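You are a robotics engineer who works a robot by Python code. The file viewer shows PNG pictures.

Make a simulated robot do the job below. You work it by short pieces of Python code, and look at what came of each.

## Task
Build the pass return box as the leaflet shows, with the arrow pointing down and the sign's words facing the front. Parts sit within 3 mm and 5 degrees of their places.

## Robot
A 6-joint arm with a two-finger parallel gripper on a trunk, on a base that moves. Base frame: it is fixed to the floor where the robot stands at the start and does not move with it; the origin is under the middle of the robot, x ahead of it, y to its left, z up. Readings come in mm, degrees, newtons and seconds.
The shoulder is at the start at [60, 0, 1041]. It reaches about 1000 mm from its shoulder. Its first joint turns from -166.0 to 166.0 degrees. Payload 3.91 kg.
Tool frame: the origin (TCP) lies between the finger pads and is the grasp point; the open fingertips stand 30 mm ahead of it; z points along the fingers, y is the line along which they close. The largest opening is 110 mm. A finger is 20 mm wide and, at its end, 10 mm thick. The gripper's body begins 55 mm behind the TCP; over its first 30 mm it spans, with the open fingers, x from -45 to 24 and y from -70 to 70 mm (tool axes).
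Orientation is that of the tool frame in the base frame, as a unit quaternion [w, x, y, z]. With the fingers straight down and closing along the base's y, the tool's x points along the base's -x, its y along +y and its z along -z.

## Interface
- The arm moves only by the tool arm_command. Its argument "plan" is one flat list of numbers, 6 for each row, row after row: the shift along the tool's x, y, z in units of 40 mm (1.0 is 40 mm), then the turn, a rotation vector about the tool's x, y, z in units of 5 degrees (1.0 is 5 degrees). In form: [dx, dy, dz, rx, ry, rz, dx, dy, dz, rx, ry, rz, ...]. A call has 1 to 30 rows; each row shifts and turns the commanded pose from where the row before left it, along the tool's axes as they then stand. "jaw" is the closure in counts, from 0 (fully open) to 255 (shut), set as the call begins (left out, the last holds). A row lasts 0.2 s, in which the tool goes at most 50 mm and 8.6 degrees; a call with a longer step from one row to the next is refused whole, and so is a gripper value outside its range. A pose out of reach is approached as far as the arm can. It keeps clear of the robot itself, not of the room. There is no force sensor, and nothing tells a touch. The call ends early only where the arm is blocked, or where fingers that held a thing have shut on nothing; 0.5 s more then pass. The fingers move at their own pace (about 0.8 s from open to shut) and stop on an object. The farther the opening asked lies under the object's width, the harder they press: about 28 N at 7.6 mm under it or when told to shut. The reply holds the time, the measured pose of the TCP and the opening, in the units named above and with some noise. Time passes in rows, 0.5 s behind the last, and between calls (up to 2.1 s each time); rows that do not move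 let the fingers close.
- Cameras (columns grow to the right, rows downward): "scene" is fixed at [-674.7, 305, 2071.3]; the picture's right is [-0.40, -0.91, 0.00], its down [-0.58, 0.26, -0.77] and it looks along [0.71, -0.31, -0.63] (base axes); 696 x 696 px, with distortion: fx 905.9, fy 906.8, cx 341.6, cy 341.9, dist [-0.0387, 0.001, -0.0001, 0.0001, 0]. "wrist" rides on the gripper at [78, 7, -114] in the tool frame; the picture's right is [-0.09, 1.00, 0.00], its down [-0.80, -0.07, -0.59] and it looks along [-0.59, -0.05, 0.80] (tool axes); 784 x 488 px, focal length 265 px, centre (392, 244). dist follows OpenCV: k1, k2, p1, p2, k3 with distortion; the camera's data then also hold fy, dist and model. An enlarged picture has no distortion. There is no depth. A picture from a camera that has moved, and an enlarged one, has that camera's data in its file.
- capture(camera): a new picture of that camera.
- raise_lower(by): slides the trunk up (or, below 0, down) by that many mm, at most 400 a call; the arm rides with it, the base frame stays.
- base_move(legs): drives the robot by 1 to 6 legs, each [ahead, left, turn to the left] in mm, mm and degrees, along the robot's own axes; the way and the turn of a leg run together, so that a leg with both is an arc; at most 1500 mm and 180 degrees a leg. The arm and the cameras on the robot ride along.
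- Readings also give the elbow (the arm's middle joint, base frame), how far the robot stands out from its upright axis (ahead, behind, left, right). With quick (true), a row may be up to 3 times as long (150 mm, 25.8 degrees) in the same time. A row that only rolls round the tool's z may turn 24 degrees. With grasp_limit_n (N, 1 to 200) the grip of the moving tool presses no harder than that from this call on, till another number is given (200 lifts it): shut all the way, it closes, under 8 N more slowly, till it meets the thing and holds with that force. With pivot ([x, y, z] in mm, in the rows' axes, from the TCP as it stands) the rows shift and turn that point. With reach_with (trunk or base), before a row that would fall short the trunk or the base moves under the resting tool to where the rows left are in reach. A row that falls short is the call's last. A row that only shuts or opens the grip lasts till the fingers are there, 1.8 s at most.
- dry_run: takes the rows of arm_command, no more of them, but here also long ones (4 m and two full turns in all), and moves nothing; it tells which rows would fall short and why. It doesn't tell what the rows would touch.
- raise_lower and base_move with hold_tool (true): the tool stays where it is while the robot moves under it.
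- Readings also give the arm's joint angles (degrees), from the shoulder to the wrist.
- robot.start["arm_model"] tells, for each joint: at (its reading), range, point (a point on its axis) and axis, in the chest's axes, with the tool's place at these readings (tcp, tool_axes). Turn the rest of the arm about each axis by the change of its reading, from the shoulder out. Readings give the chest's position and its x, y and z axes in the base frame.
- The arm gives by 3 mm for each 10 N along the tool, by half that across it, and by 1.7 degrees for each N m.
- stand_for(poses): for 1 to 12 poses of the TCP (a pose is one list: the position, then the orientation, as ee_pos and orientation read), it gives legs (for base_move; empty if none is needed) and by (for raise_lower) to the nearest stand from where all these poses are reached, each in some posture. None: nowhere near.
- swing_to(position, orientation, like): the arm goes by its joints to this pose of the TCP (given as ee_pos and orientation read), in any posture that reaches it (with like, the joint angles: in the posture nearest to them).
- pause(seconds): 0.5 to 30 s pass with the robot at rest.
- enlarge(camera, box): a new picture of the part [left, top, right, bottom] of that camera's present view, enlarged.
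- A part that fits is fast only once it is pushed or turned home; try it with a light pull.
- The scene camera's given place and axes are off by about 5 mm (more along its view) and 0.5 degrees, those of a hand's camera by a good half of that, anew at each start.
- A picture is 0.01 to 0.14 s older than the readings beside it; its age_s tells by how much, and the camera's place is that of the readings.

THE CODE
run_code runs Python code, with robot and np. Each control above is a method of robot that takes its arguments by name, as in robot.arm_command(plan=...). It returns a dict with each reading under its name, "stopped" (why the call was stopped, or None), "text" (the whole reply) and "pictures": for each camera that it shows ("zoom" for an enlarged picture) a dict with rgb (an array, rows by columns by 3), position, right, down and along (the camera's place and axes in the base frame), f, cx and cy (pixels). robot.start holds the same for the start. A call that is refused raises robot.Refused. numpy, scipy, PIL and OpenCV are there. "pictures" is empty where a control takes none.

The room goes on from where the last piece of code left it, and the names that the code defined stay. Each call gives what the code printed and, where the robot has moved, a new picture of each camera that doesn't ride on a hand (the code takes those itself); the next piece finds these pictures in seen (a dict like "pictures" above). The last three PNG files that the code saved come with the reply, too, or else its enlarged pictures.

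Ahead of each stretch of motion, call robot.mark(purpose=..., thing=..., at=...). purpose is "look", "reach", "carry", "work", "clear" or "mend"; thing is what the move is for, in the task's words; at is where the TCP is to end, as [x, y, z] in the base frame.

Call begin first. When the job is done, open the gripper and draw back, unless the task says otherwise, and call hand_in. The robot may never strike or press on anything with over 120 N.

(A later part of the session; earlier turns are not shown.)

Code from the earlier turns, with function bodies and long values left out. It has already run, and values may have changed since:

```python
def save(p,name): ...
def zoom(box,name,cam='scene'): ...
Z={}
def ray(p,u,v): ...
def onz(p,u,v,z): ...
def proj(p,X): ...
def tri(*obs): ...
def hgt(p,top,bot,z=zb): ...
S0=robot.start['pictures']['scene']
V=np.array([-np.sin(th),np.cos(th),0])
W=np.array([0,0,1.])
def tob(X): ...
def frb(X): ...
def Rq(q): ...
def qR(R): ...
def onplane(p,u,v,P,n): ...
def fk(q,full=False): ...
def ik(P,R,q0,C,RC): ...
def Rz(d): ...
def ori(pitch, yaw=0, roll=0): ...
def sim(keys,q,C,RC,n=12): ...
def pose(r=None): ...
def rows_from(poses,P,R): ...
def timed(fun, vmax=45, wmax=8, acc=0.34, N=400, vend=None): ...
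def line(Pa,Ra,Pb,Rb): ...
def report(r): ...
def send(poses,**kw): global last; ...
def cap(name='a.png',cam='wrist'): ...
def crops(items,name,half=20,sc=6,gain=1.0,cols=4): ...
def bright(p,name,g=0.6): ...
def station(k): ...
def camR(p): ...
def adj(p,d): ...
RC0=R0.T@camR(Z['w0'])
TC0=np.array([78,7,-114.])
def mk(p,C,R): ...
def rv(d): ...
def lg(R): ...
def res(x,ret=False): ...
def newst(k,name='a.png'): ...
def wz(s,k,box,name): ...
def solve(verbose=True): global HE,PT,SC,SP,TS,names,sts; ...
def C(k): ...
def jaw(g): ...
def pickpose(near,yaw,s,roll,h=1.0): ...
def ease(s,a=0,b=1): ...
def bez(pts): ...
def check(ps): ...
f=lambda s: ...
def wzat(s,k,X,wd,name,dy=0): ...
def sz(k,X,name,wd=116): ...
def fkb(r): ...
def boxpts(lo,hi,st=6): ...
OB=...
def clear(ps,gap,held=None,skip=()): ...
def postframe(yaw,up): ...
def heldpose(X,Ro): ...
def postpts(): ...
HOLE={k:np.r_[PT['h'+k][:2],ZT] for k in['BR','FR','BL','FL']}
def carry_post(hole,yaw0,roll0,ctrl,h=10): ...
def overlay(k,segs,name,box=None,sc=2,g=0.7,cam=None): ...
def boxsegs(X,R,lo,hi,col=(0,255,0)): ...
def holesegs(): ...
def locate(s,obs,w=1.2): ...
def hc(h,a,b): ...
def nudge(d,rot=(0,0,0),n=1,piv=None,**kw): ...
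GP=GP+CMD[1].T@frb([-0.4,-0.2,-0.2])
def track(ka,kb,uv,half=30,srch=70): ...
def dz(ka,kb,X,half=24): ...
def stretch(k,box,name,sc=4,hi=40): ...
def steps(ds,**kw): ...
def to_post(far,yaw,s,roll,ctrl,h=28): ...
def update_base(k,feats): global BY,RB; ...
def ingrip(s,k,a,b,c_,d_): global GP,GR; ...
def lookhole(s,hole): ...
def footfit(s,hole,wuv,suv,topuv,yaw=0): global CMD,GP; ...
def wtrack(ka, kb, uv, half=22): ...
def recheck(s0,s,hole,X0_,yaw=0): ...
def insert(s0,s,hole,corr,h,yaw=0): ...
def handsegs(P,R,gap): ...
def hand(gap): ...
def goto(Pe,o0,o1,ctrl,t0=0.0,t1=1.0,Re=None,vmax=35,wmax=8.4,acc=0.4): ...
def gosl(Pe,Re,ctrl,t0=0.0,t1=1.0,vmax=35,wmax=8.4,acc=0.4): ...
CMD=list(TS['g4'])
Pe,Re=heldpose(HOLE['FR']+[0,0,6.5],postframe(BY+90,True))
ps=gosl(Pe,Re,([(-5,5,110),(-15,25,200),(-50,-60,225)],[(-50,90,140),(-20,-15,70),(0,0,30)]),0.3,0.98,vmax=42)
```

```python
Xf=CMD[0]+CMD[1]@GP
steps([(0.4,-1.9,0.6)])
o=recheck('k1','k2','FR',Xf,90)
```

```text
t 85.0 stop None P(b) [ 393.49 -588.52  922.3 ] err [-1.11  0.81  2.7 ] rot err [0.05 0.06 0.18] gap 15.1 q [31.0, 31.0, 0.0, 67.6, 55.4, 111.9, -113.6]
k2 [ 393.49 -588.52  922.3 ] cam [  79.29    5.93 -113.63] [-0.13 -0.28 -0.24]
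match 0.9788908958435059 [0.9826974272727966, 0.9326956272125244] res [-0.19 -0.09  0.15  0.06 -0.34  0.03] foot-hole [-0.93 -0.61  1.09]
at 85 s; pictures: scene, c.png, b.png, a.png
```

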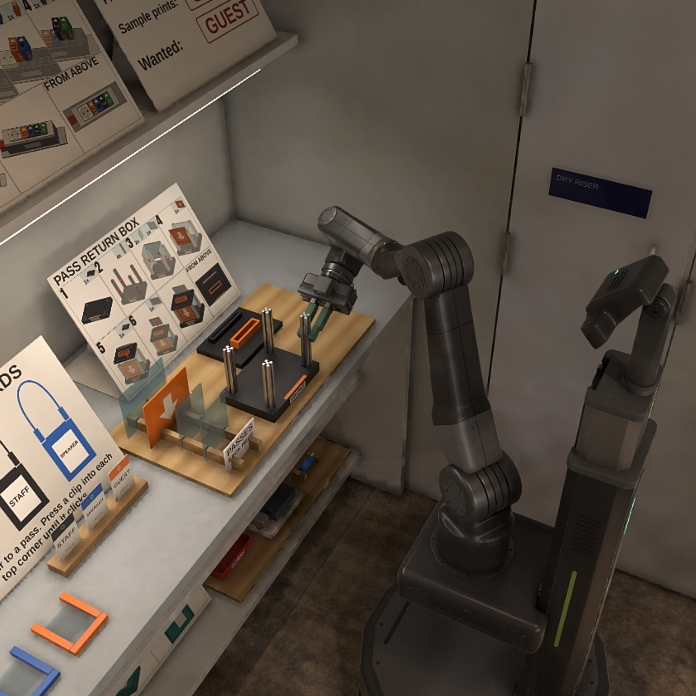

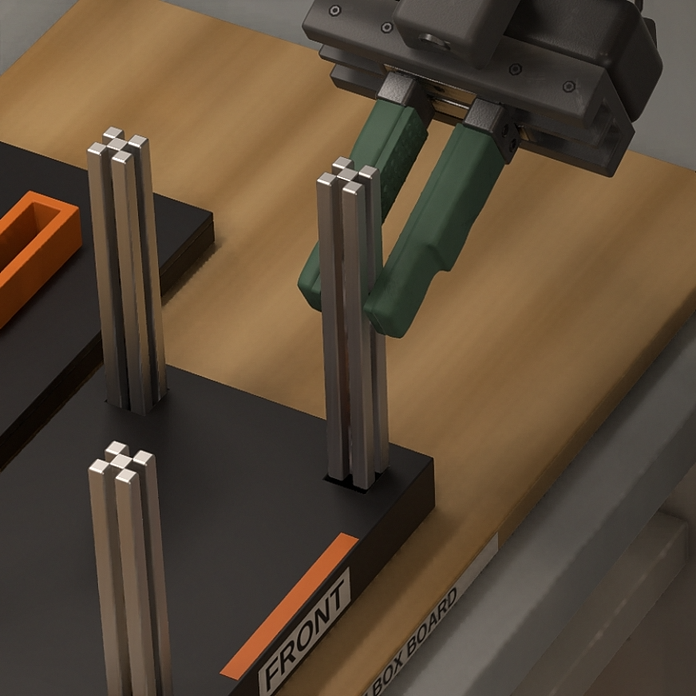

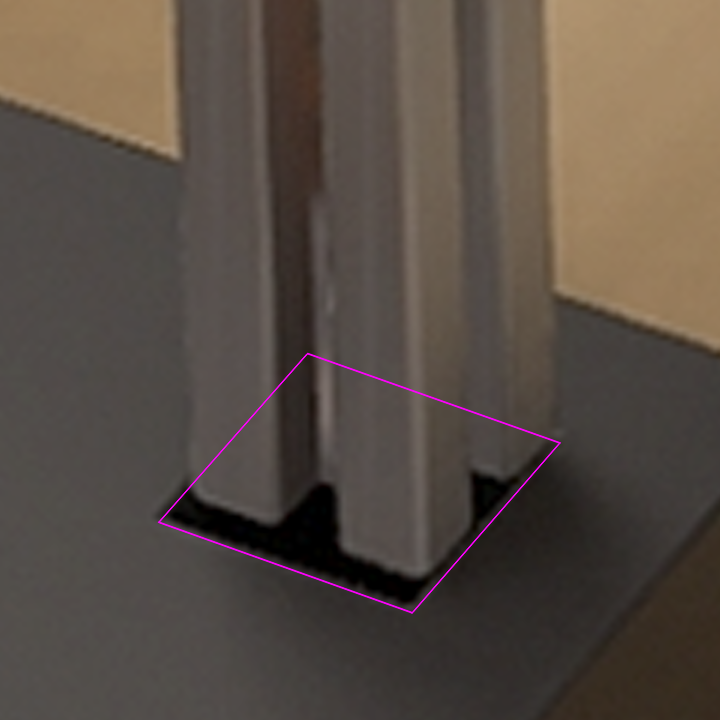

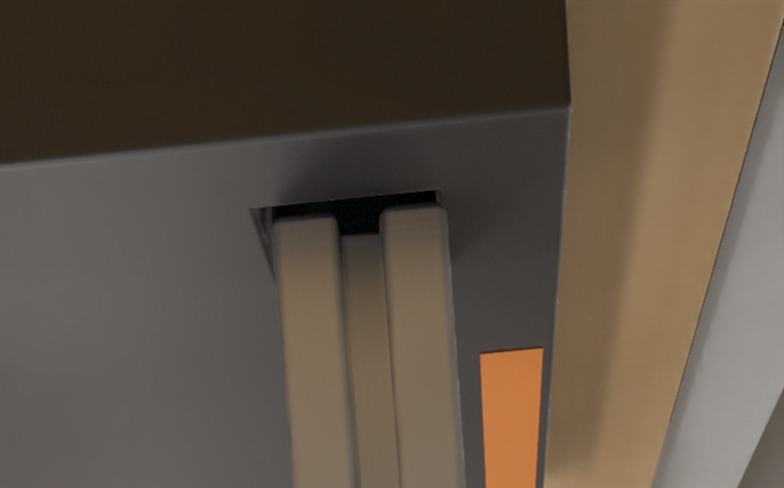

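```python
def insert(s0,s,hole,corr,h,yaw=0):
    n=Rz(yaw)[:,0];top=HOLE[hole]+[0,0,130+h]
    steps([(corr[0],corr[1],0),(0,0,-1.5),(0,0,-(h+2.5))])
    sz('s'+s,HOLE[hole]+[0,0,55],'a.png');o=dz('s'+s0,'s'+s,top)
    if o[1]>-(h+2.2):print('NOT ENTERED');newst(s,'d.png');wzat(s,s+'a',HOLE[hole]+[0,0,5],131,'b.png');return False
    robot.mark(purpose='work',thing='fourth post',at=(CMD[0]-[0,0,14]).tolist())
    steps([(0,0,-5),(0,0,-5),(0,0,-4),n*0.9+(0,0,-3.5)])
    sz('s'+s,HOLE[hole]+[0,0,55],'a.png');o=dz('s'+s0,'s'+s,top);print('depth',-o[1]-h)
    newst(s,'d.png');wzat(s,s+'a',HOLE[hole]+[0,0,5],131,'b.png');return True
insert('k2','k3','FR',(0.9,0.4),1.1,90)
```

```text
t 85.9 stop None P(b) [ 391.85 -589.64  918.2 ] err [-3.66 -0.71  3.7 ] rot err [ 0.32 -0.14  0.  ] gap 15.1 q [31.0, 31.3, 0.0, 68.1, 55.4, 111.4, -114.3]
  moved side 0.26 z -4.54 (match 0.97)
t 86.9 stop None P(b) [ 392.67 -589.4   903.7 ] err [-2.83 -1.37  6.7 ] rot err [ 0.47 -0.07 -0.01] gap 15.1 q [30.9, 32.4, 0.0, 69.1, 54.9, 110.4, -116.0]
  moved side 0.53 z -18.27 (match 0.94)
depth 17.170626574767283
k3 [ 392.67 -589.4   903.7 ] cam [  78.69    5.13 -112.04] [-0.11 -0.09 -0.14]
at 87 s; pictures: scene, a.png, d.png, b.png
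```

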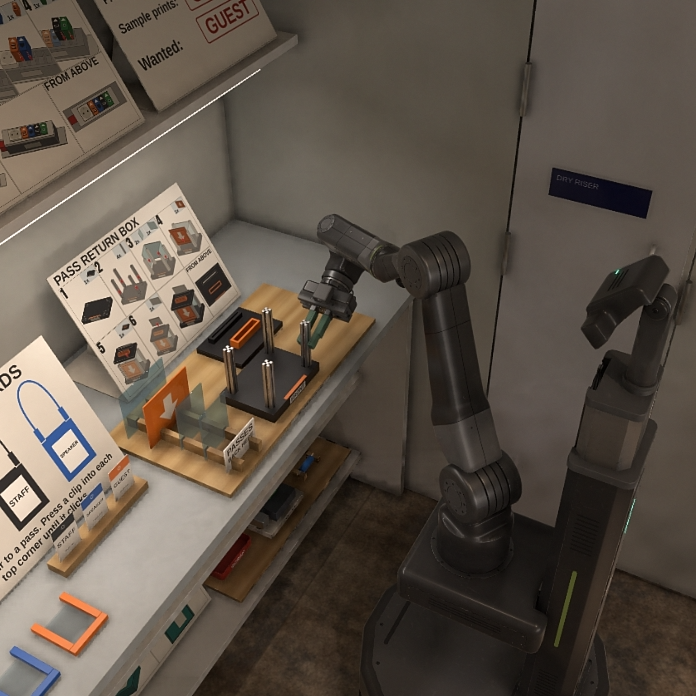

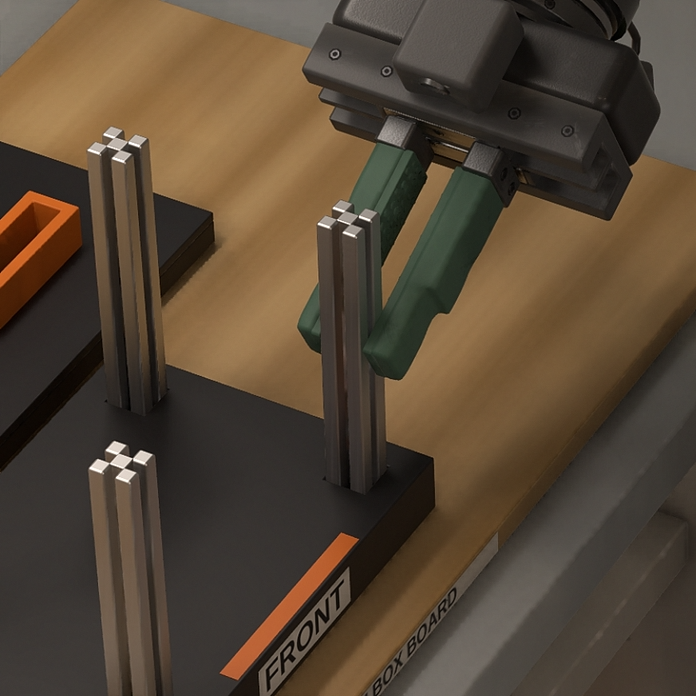

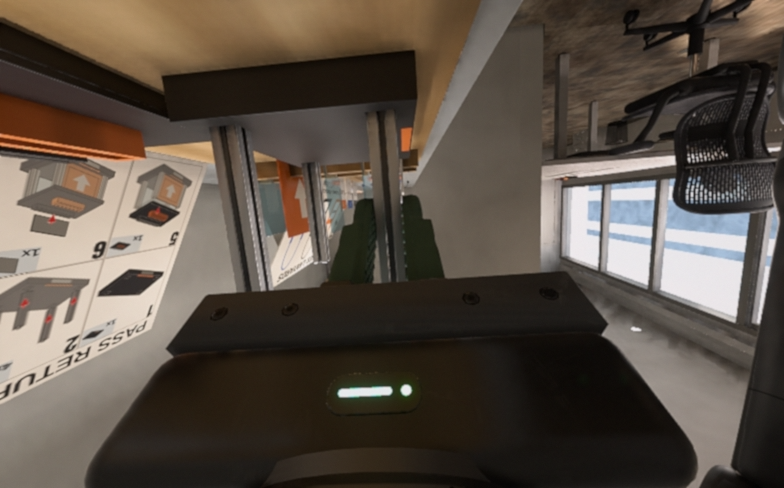

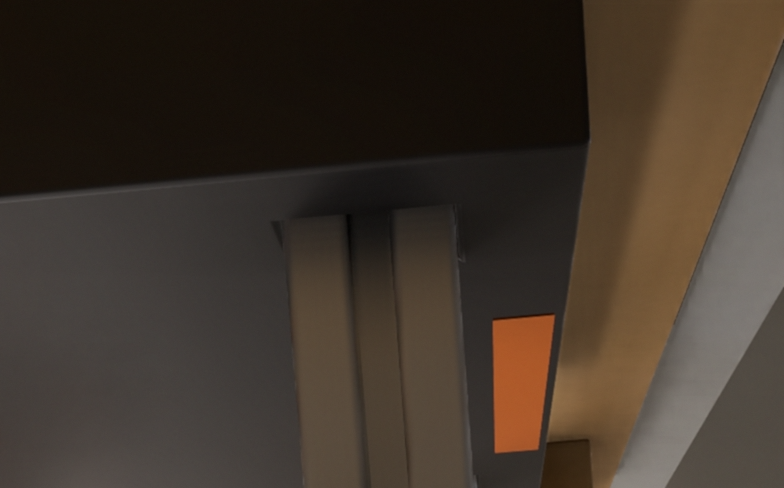

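```python
print('top',tob(onplane(C('sk3'),348,219,HOLE['FR'],V)))
robot.mark(purpose='clear',thing='fourth post',at=(CMD[0]+[0,0,140]).tolist())
steps([(0,-0.8,3.5),(0,0,0)],jaw=jaw(24))
OB['pFR']=((387,-573,830),(403.5,-556.5,945))
last=r=robot.raise_lower(by=140);CMD[0]=CMD[0]+[0,0,140];report(r)
BC=np.mean(list(HOLE.values()),0)
sz('st0',BC+[0,0,60],'a.png');sz('rk0',frb([520,-300,880]),'b.png')
```

```text
top [ 393.82 -564.9   945.6 ]
t 87.7 stop None P(b) [ 393.59 -590.5   904.5 ] err [-1.91 -1.67  4.  ] rot err [0.07 0.02 0.04] gap 24.2 q [30.9, 32.3, 0.0, 68.9, 54.5, 110.5, -115.7]
t 90.0 stop None P(b) [ 393.97 -590.66 1042.7 ] err [-1.53 -1.84  2.2 ] rot err [0.07 0.02 0.04] gap 24.2 q [30.8, 32.2, 0.0, 69.0, 54.4, 110.3, -115.7]
at 90 s; pictures: scene, a.png, b.png
```

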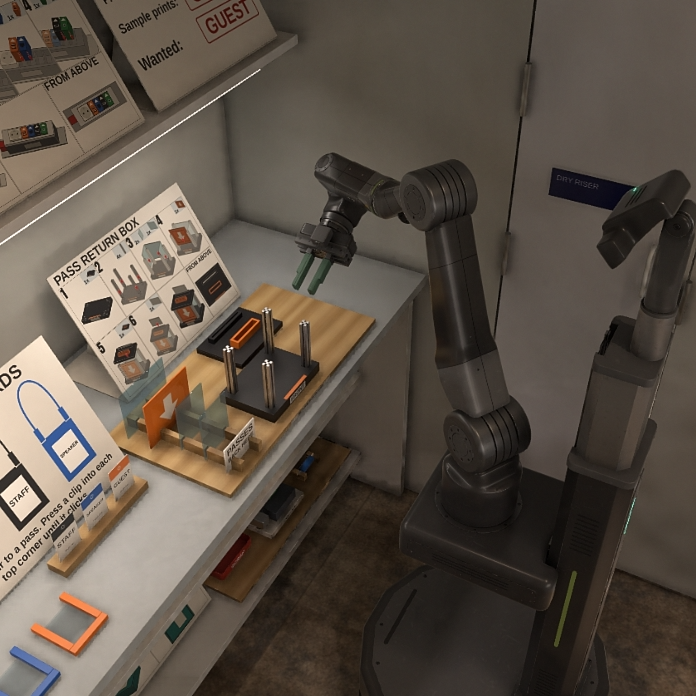

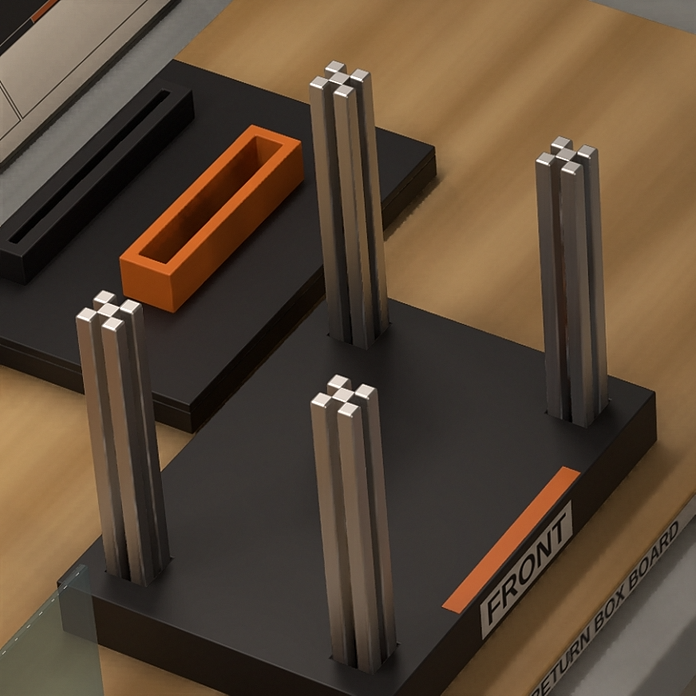

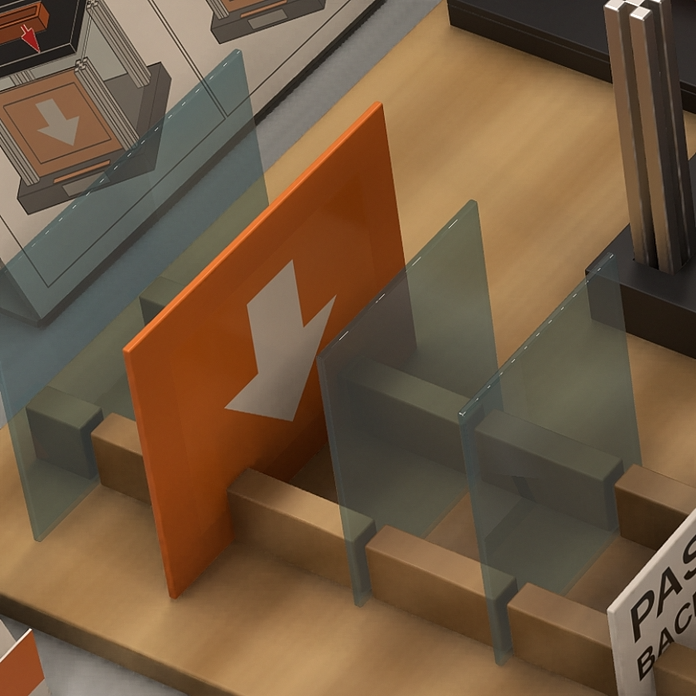

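```python
ZP=944.6
TOP={}
for n,uv in dict(BR=(341,79),FR=(567,155),BL=(110,310),FL=(344.5,395.5)).items():
    TOP[n]=onz(C('st0'),*uv,ZP);print(n,tob(TOP[n]),tob(TOP[n]-HOLE[n])[:2])
CMD[0]=CMD[0]+frb([-0.5,-1.2,2.5])
Pg=frb([443.5,-285,930]);Rg=ori(90,-0.45,-90)
ps=gosl(Pg,Rg,([(10,100,0)],[(0,-10,130),(0,0,60)]),0,0.8,vmax=42);check(ps);clear(ps,24)
robot.mark(purpose='reach',thing='first side pane',at=Pg.tolist())
send(ps)
newst('b1','a.png');wz('b1','b1a',[200,20,600,290],'b.png')
```

```text
BR [ 484.37 -565.96  944.6 ] [-0.6   0.17]
FR [ 394.88 -564.62  944.6 ] [-0.38  0.28]
BL [ 486.64 -426.45  944.6 ] [-0.3   0.31]
FL [ 396.75 -424.85  944.6 ] [-0.47  0.52]
12 rows; q min [ -28.86   20.64   70.28   -0.02   69.05 -115.05    0.  ] max [ 28.76  32.12  78.77  52.73 107.67 -61.27   0.  ] step [7.89 3.04 2.15 8.08 5.92 8.14 0.  ]
every row is in reach
{('hand', 's2'): (9.9, 11), ('hand', 's1'): (24.3, 11)}
t 93.3 stop None P(b) [ 443.52 -284.08  928.6 ] err [ 0.02  0.92 -1.4 ] rot err [-0.    0.   -0.01] gap 24.2 q [-28.9, 32.3, 0.0, 78.6, 0.0, 69.0, -61.3]
b1 [ 443.52 -284.08  928.6 ] cam [  76.69    6.21 -113.8 ] [ 0.06 -0.05 -0.15]
at 93 s; pictures: scene, a.png, b.png
```

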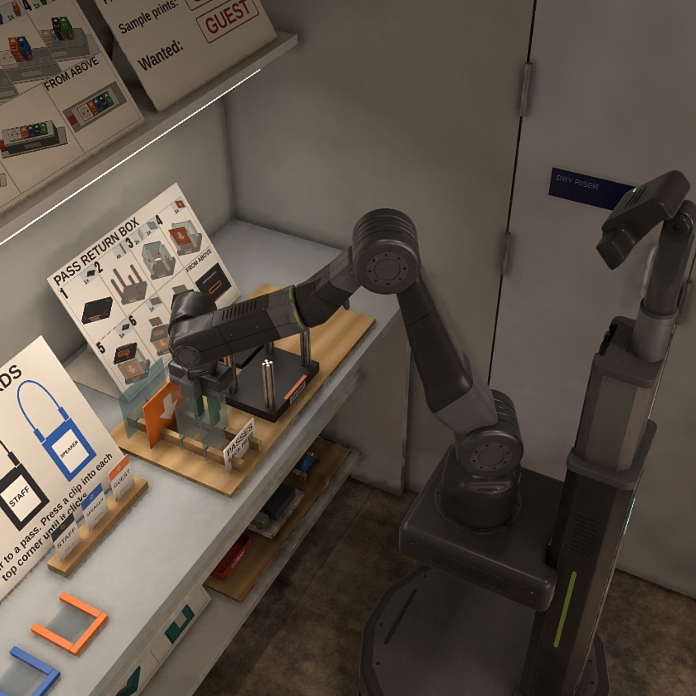

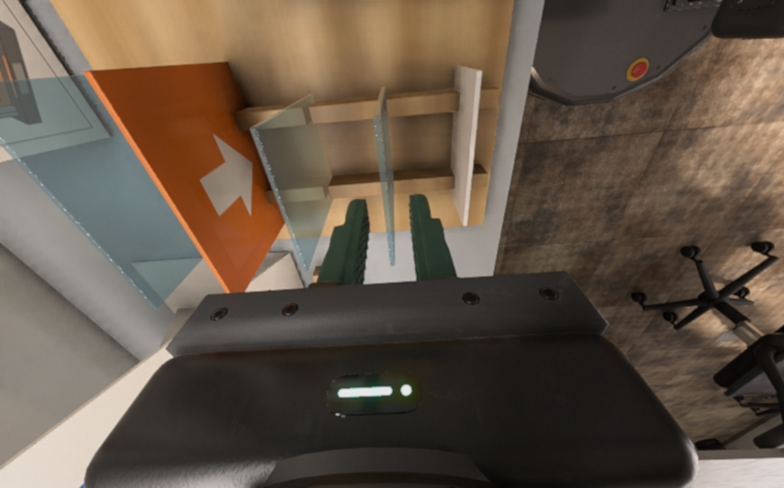

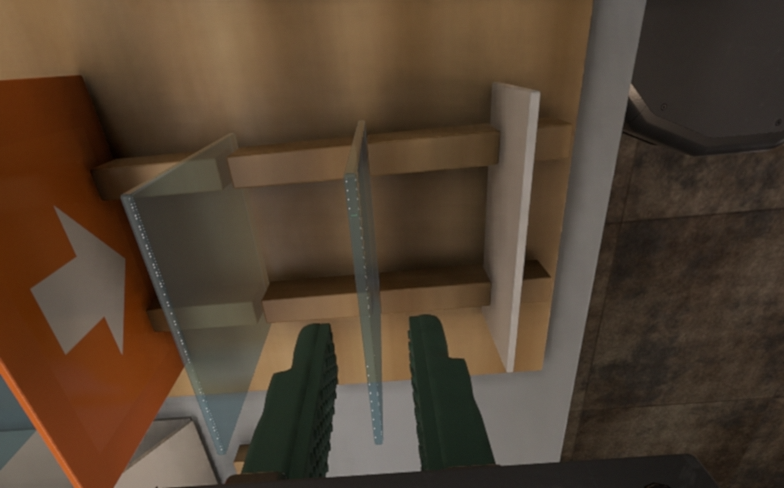

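```python
def CT(k): return mk(Z[k],TC0+HE[:3],rv(HE[3:])@RC0)   # wrist picture in the tool frame
locate('b1',[('b1a',PT['gR'],535,91),('b1a',PT['gL'],510,372),('b1a',PT['s2R'],351,176),('b1a',PT['s2L'],378.5,443),('b1',PT['oR'],87.5,71)])
P,R=TS['b1']
for uv,z in [((351,176),920),((378.5,443),920),((361,121),810.5)]:
    X=onz(C('b1a'),*uv,z);print(tob(X),(X-P)@R)
wz('b1','b1b',[315,70,446,151],'a.png')
```

```text
res [ 0.96  1.54  1.21 -1.04 -1.84 -0.66  1.33 -0.08 -0.73 -0.71] true-ee [ 0.24 -0.86  0.49] true-cmd [ 0.26  0.06 -0.91] [-0.09 -0.01  0.03]
[ 442.89 -341.55  920.  ] [56.6   0.46  9.18]
[ 444.04 -260.2   920.  ] [-24.76  -0.1    9.05]
[ 443.17 -341.98  810.5 ] [ 56.86   0.2  118.68]
at 93 s; pictures: a.png
```

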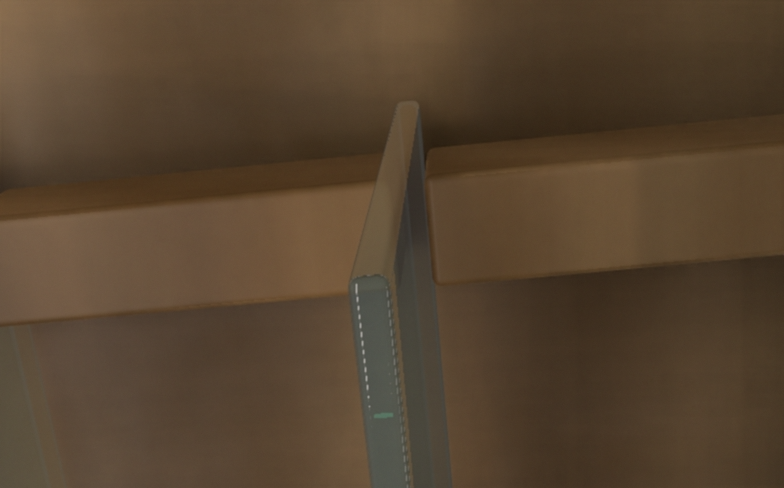

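```python
CMD=list(TS['b1'])
send([tuple(CMD)],jaw=255)
newst('b2','d.png');wz('b2','b2b',[315,70,446,151],'a.png')
# pane frame: origin = middle of bottom edge, axes like the tool's
P,R=TS['b1'];GP=np.array([16.15,0,118.6]);GR=R.T@ori(90,-0.45,-90);GR=rv(lg(GR)*[0,1,0]);print(lg(GR))
def panepts(w,h=110): return GP+boxpts((-w/2,-1.5,-h),(w/2,1.5,0),5)@GR.T
def slotpose(near,far,h):
    d=TOP[near]-TOP[far];d[2]=0;d/=np.linalg.norm(d)
    return (TOP[near]+TOP[far])/2+[0,0,h],np.stack([d,np.cross(-W,d),-W],1)
Pe,Re=heldpose(*slotpose('FR','BR',9))
OB.pop('s2')
ps=gosl(Pe,Re,([(0,0,90),(0,0,170),(0,0,200),(0,-30,190)],[(0,30,50),(0,0,30)]),0.3,0.96,vmax=40);check(ps);clear(ps,3,panepts(81.6),skip=('rail1','rail2'))
print(np.array([tob(p) for p,_ in ps]))
```

```text
t 94.1 stop None P(b) [ 443.57 -283.86  928.8 ] err [-0.2   1.08 -0.29] rot err [-0.06  0.06 -0.05] gap 1.6 q [-28.9, 32.4, 0.0, 78.5, 0.0, 69.2, -61.3]
b2 [ 443.57 -283.86  928.8 ] cam [  76.98    6.18 -113.69] [-0.05 -0.01 -0.12]
[-0.   -0.09  0.  ]
17 rows; q min [-28.64  22.27  61.47  -0.02  71.13 -61.9    0.  ] max [ 3.58 31.3  77.49  0.11 95.33 -3.3   0.  ] step [4.17 1.72 4.21 0.01 5.57 6.76 0.  ]
every row is in reach
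{('held', 'board'): (5.0, 0), ('held', 'pBR'): (8.6, 16), ('held', 'pFR'): (8.6, 16)}
[[ 443.76 -284.94  944.3 ]
 [ 443.76 -284.98  974.72]
 [ 443.78 -285.5  1012.74]
 [ 443.87 -288.54 1050.61]
 [ 444.23 -298.09 1080.35]
 [ 444.7  -309.74 1094.13]
 [ 445.42 -326.73 1103.99]
 [ 446.42 -349.47 1110.38]
 [ 447.69 -377.64 1113.81]
 [ 449.19 -410.2  1114.73]
 [ 450.8  -445.28 1113.51]
 [ 452.41 -480.32 1110.38]
 [ 453.85 -512.33 1105.48]
 [ 454.97 -538.3  1098.82]
 [ 455.67 -555.89 1090.34]
 [ 455.91 -563.3  1082.24]
 [ 455.96 -565.53 1072.17]]
at 94 s; pictures: scene, d.png, a.png
```

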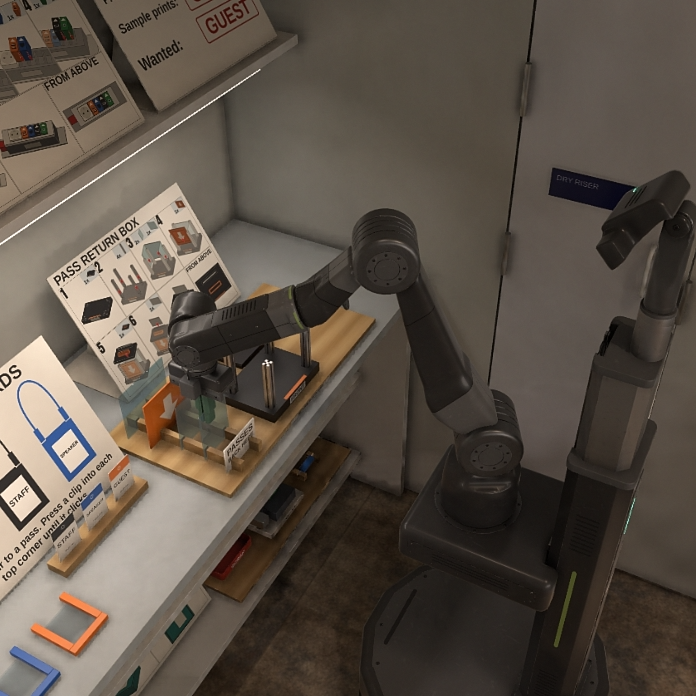

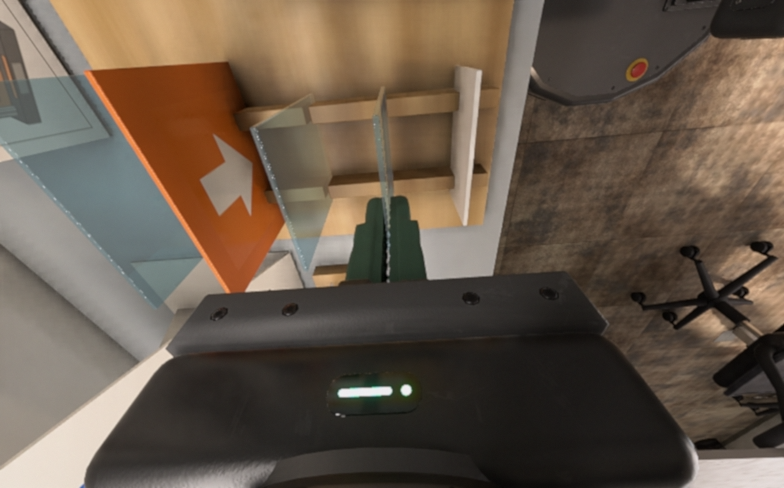

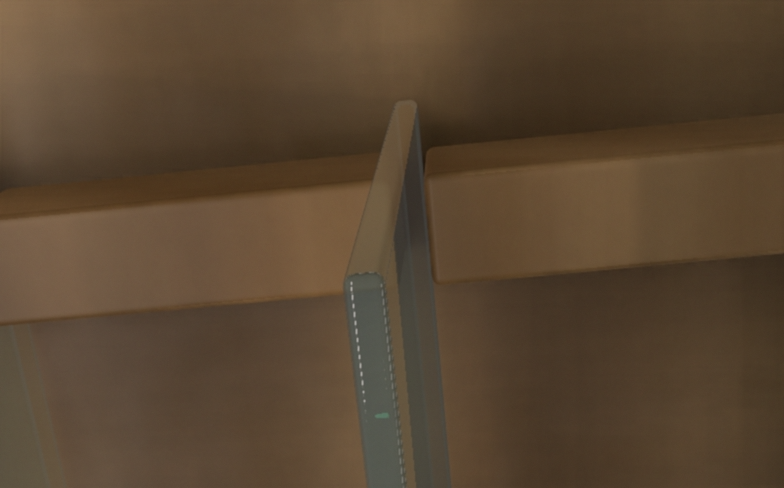

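```python
sc_=adj(S0,SC);X=onplane(sc_,297,36,frb([0,-1040,0]),V);print('shelf',tob(X),tob(onz(sc_,0,213,X[2])))
ps=gosl(Pe,Re,([(0,0,90),(0,0,160),(0,0,185),(0,-30,175)],[(0,30,35),(0,0,25)]),0.3,0.96,vmax=40);clear(ps,3,panepts(81.6),skip=('rail1','rail2'))
robot.mark(purpose='carry',thing='first side pane',at=(Pe-[0,0,121]).tolist())
send(ps)
def lookslot(s,near,far):
    newst(s,'d.png');wzat(s,s+'n',TOP[near],131,'a.png',dy=20);wzat(s,s+'f',TOP[far],131,'b.png',dy=-10);sz('s'+s,(TOP[near]+TOP[far])/2+[0,0,20],'c.png')
lookslot('c1','FR','BR')
```

```text
shelf [  669.05 -1040.    1323.25] [ 716.84 -176.74 1323.25]
{('held', 'board'): (5.3, 0), ('held', 'pBR'): (8.6, 15), ('held', 'pFR'): (8.6, 15)}
t 97.9 stop None P(b) [ 452.62 -565.3  1075.2 ] err [-3.34  0.24  3.03] rot err [-0.07  0.06 -0.16] gap 1.6 q [3.3, 24.4, 0.0, 65.8, -0.1, 89.8, -2.8]
c1 [ 452.62 -565.3  1075.2 ] cam [  76.73    7.22 -112.62] [ 0.02 -0.21 -0.04]
at 98 s; pictures: scene, a.png, b.png, c.png
```

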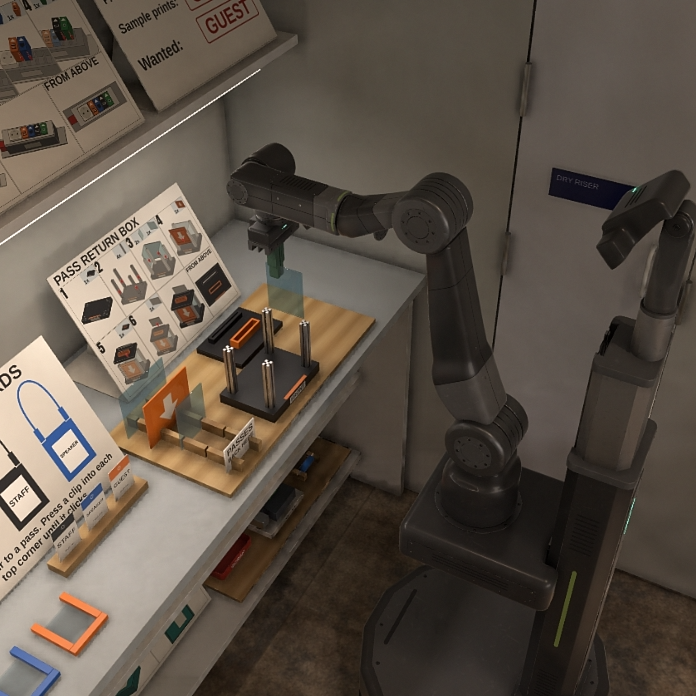

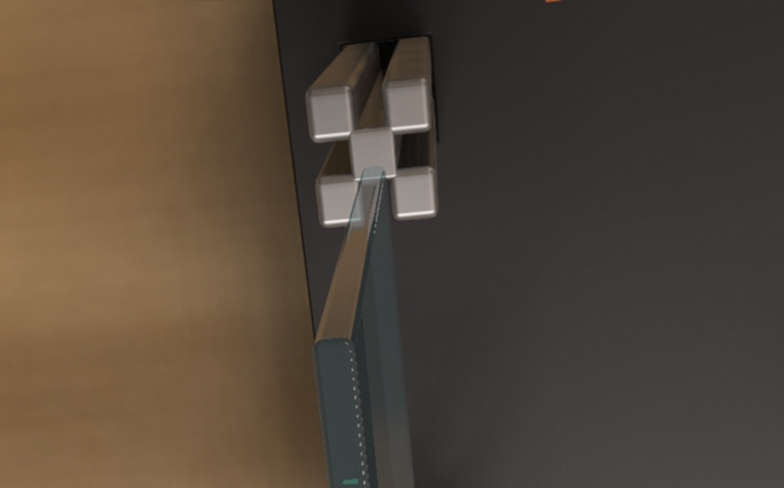

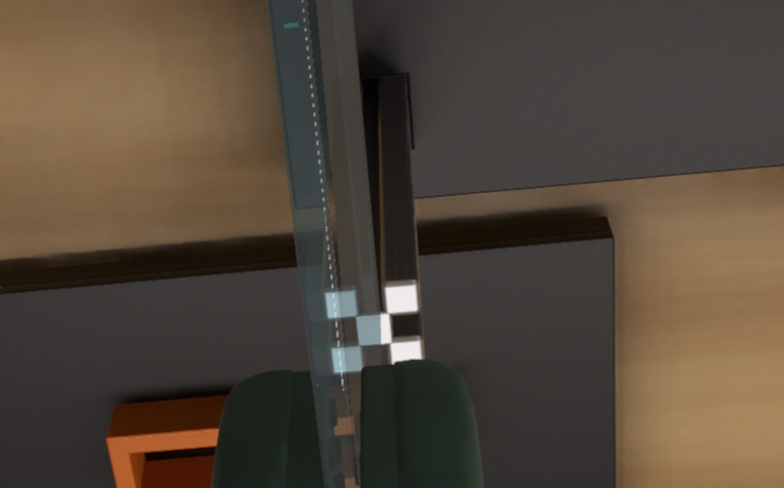

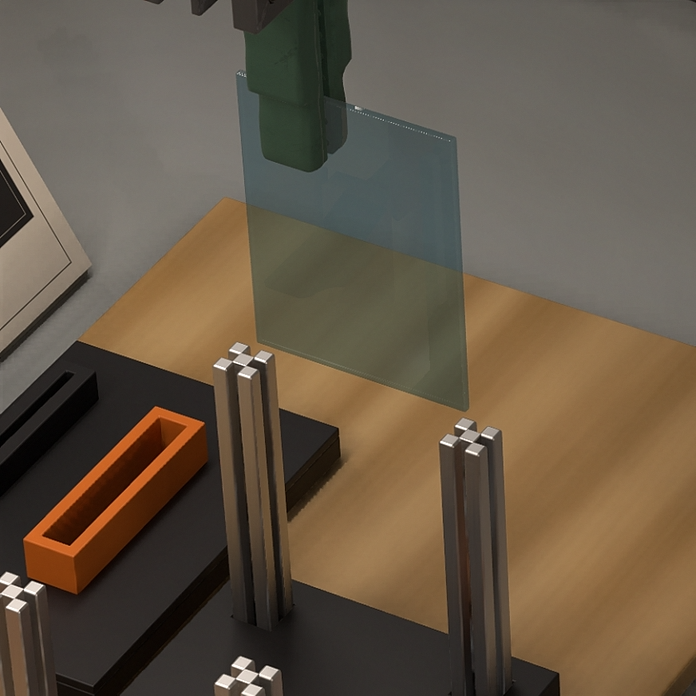

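```python
def panefit(s,near,far,w,nuv,fuv,puv):
    global GP
    P,R=TS[s]
    c=onplane(CT(s+'n'),*puv,GP,GR[:,2]);print('pane corner in tool',c,'model',GP+GR[:,0]*w/2)
    pn=P+R@c;pf=P+R@(c-GR[:,0]*w)
    N=onz(C(s+'n'),*nuv,ZP);F=onz(C(s+'f'),*fuv,ZP) if fuv is not None else TOP[far]
    print('near top',tob(N),tob(N-TOP[near]),'far',tob(F),tob(F-TOP[far]),'span',np.linalg.norm(N-F))
    o=tob((pn+pf)/2-(N+F)/2);a,b=pn-pf,N-F
    yaw=np.degrees(np.arctan2(np.cross(b,a)[2],a@b));tilt=tob(np.degrees(np.cross(-W,(R@GR)[:,2])))
    GP=c-GR[:,0]*w/2;e=np.array([tilt[0],tilt[1],yaw]);print('offset',o,'rot',e);return o,e
locate('c1',[('c1n',TOP['FR'],373,152.5),('c1f',TOP['BR'],374.5,328.5),('c1f',PT['lFL'],613,237.5),('c1f',PT['cFR'],107,438),('c1n',hc('FR',-1,1),432,32.5)],w=1.8)
o,e=panefit('c1','FR','BR',81.6,(373,152.5),(374.5,328.5),(374,168))
def panesegs(s,w,h=110): P,R=TS[s];return boxsegs(P+R@GP,R@GR,(-w/2,-1.5,-h),(w/2,1.5,0))
overlay('sc1',panesegs('c1',81.6),'a.png',[200,50,520,470],2.2)
```

```text
res [ 0.68 -0.5   0.38 -0.82 -0.02  0.16 -0.86  0.28 -0.44  0.6 ] true-ee [ 0.43  0.15 -1.02] true-cmd [-2.91  0.38  2.  ] [-0.17  0.08 -0.22]
pane corner in tool [ 56.96  -0.07 118.66] model [ 56.95   0.   118.66]
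near top [ 394.99 -564.85  944.6 ] [ 0.11 -0.23  0.  ] far [ 484.69 -566.15  944.6 ] [ 0.33 -0.18  0.  ] span 89.70800762593313
offset [-3.32  0.24 11.03] rot [-0.16  0.09 -0.24]
at 98 s; pictures: a.png
```

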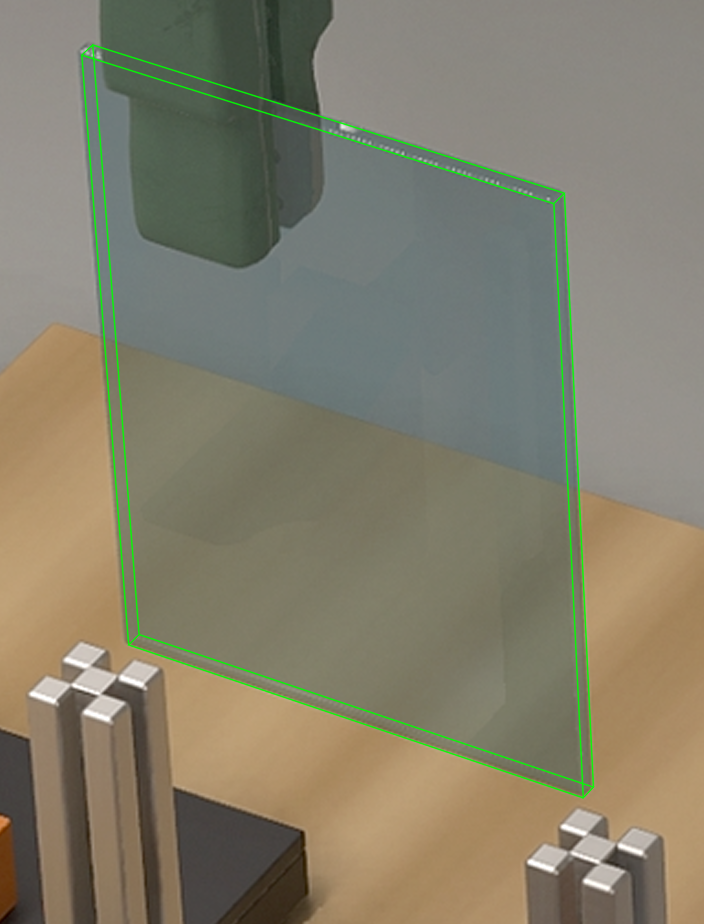

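```python
def reslot(s0,s,near,far,w,N0,F0):
    lookslot(s,near,far);P0_,R0_=TS[s0];Rp=R0_@GR;obs=[]
    L=[('n',N0+Rp@[4.8,4.8,0]),('n',N0+Rp@[4.8,-4.8,0]),('n',N0+Rp@[-4.8,4.8,0])]
    if F0 is not None:L+=[('f',F0+Rp@[4.8,4.8,0])]
    for sfx,X in L:
        uv=proj(C(s0+sfx),X);d,m=track(s0+sfx,s+sfx,uv,26 if sfx=='n' else 20,24 if sfx=='f' else 30);obs.append((s+sfx,X,*(uv+d)));print(sfx,d,round(m,2),end='; ')
    return obs
N0=onz(C('c1n'),373,152.5,ZP);F0=onz(C('c1f'),374.5,328.5,ZP)
GP=GP-GR[:,0]*0.2;CMD=list(TS['c1'])
nudge((3.1,-0.24,-9.0),-e,n=2,piv=GP)
lookslot('c2','FR','BR')
```

```text
t 99.4 stop None P(b) [ 458.77 -566.68 1065.  ] err [ 2.8  -1.02 -0.2 ] rot err [ 0.08  0.13 -0.08] gap 1.6 q [3.4, 25.3, 0.0, 66.2, 0.1, 88.6, -3.1]
c2 [ 458.77 -566.68 1065.  ] cam [  78.72    7.68 -113.19] [ 0.03 -0.03 -0.11]
at 99 s; pictures: scene, a.png, b.png, c.png
```

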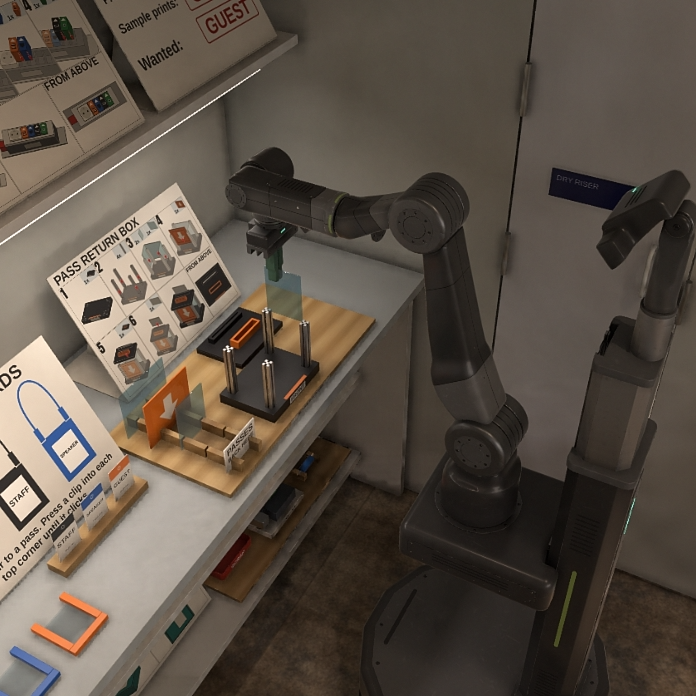

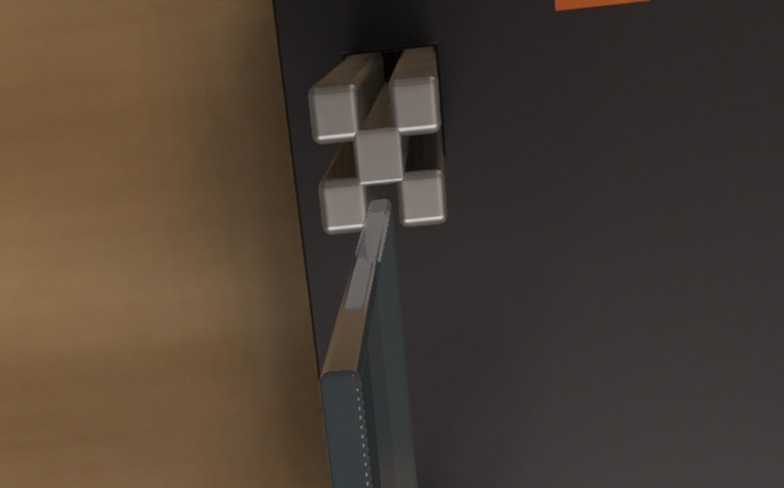

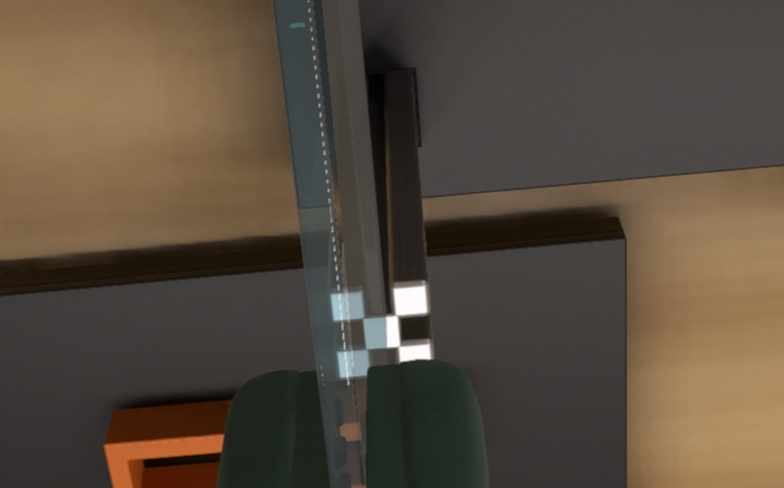

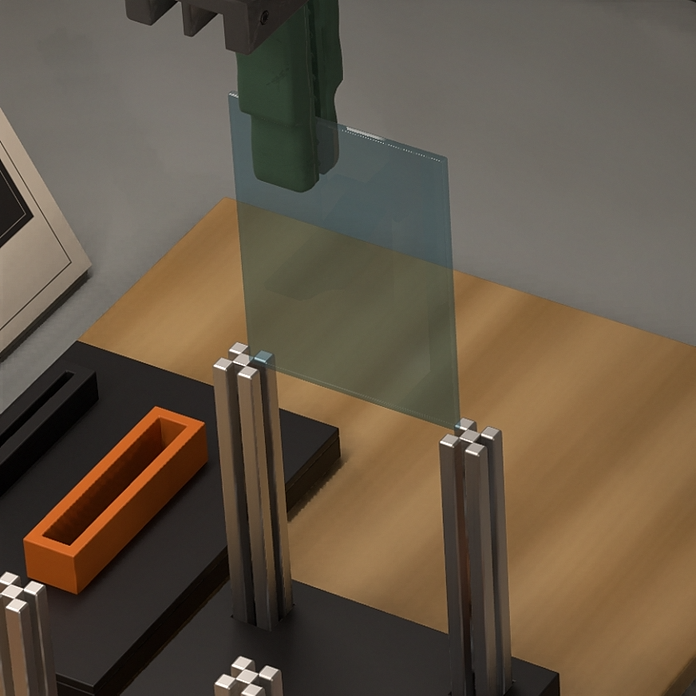

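```python
locate('c2',[('c2n',TOP['FR'],378.5,155),('c2f',TOP['BR'],381.5,332),('c2f',PT['lFL'],626,238),('c2f',PT['cFR'],103.5,445),('c2n',hc('FR',-1,1),437.5,44)],w=1.8)
o,e=panefit('c2','FR','BR',82,(378.5,155),(381.5,332),(380,199))
overlay('sc2',panesegs('c2',82),'a.png',[200,50,520,470],2.2)
overlay('c2f',panesegs('c2',82),'b.png',[280,220,480,400],4)
overlay('c2n',panesegs('c2',82),'c.png',[280,60,480,260],4)
```

```text
res [ 0.84 -0.43  0.32 -1.09 -0.73  0.38 -0.78 -0.12 -0.23  0.05] true-ee [-1.4   0.54 -0.86] true-cmd [ 1.41 -0.47 -1.06] [ 0.01  0.2  -0.1 ]
pane corner in tool [ 57.2   -0.05 118.66] model [ 56.96  -0.07 118.66]
near top [ 394.96 -564.88  944.6 ] [ 0.08 -0.26  0.  ] far [ 484.79 -566.13  944.6 ] [ 0.42 -0.16  0.  ] span 89.83437575453627
offset [ 0.7  -0.39  1.02] rot [ 0.01  0.2  -0.13]
at 99 s; pictures: a.png, b.png, c.png
```

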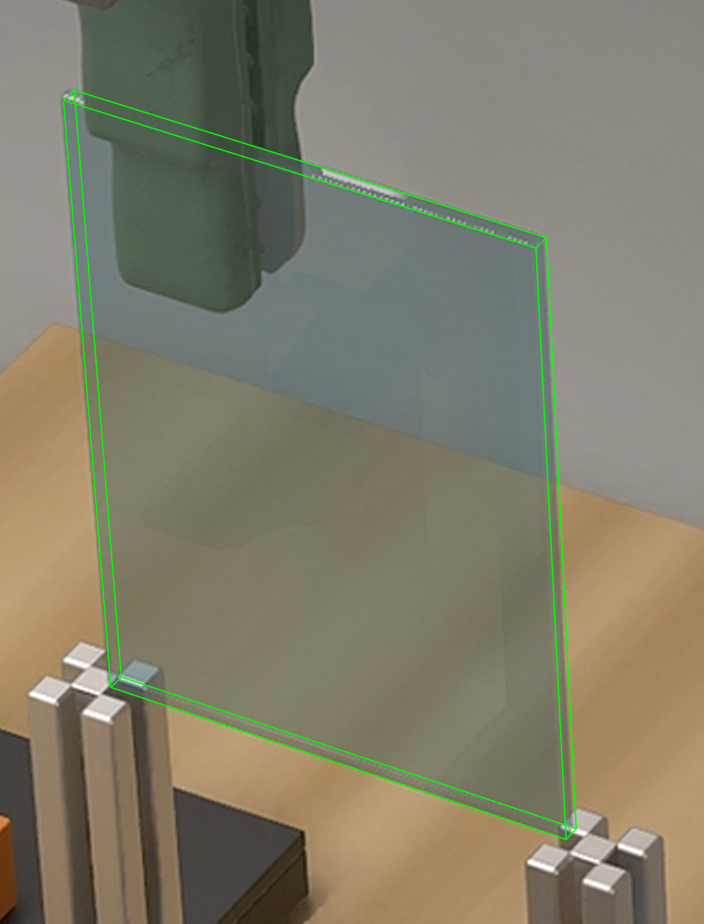

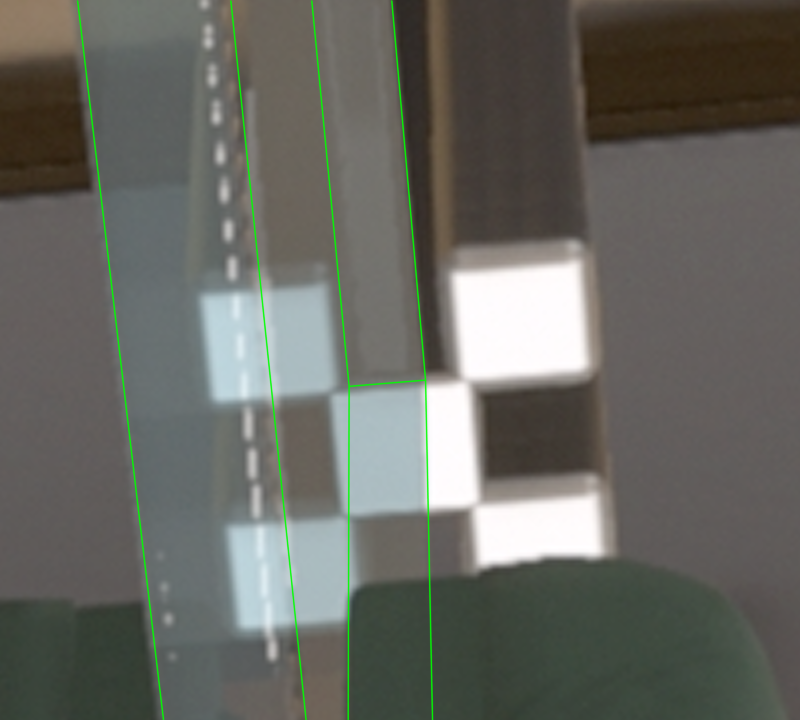

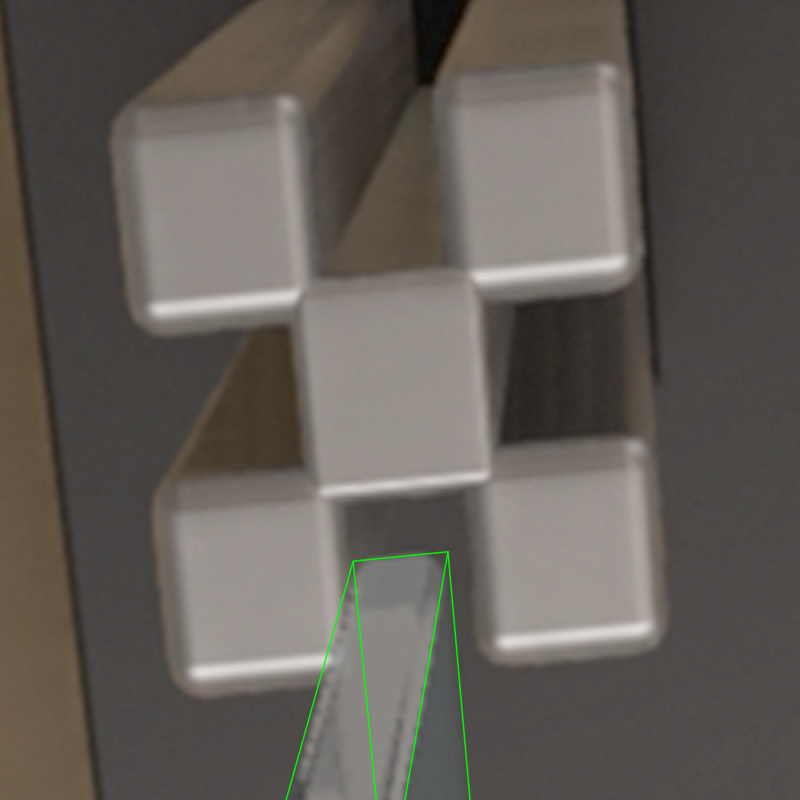

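```python
ftip=CMD[0]+CMD[1]@np.array([8,11,28.])
steps([(-0.7,0.35,-0.3),(0,0,-4.2)])
lookslot('c3','FR','BR');dz('sc2','sc3',ftip,26)
for n in['FR','BR']:dz('sc2','sc3',TOP[n],20)
```

```text
t 100.2 stop None P(b) [ 456.55 -564.81 1060.6 ] err [ 1.28  0.5  -0.1 ] rot err [ 0.22  0.2  -0.08] gap 1.6 q [3.3, 25.3, 0.0, 67.0, 0.0, 87.9, -2.9]
c3 [ 456.55 -564.81 1060.6 ] cam [  77.25    7.12 -112.68] [-0.   -0.27 -0.24]
  moved side 0.09 z -5.59 (match 0.99)
  moved side 0.17 z -0.34 (match 0.96)
  moved side 0.21 z -0.28 (match 0.96)
at 100 s; pictures: scene, a.png, b.png, c.png
```

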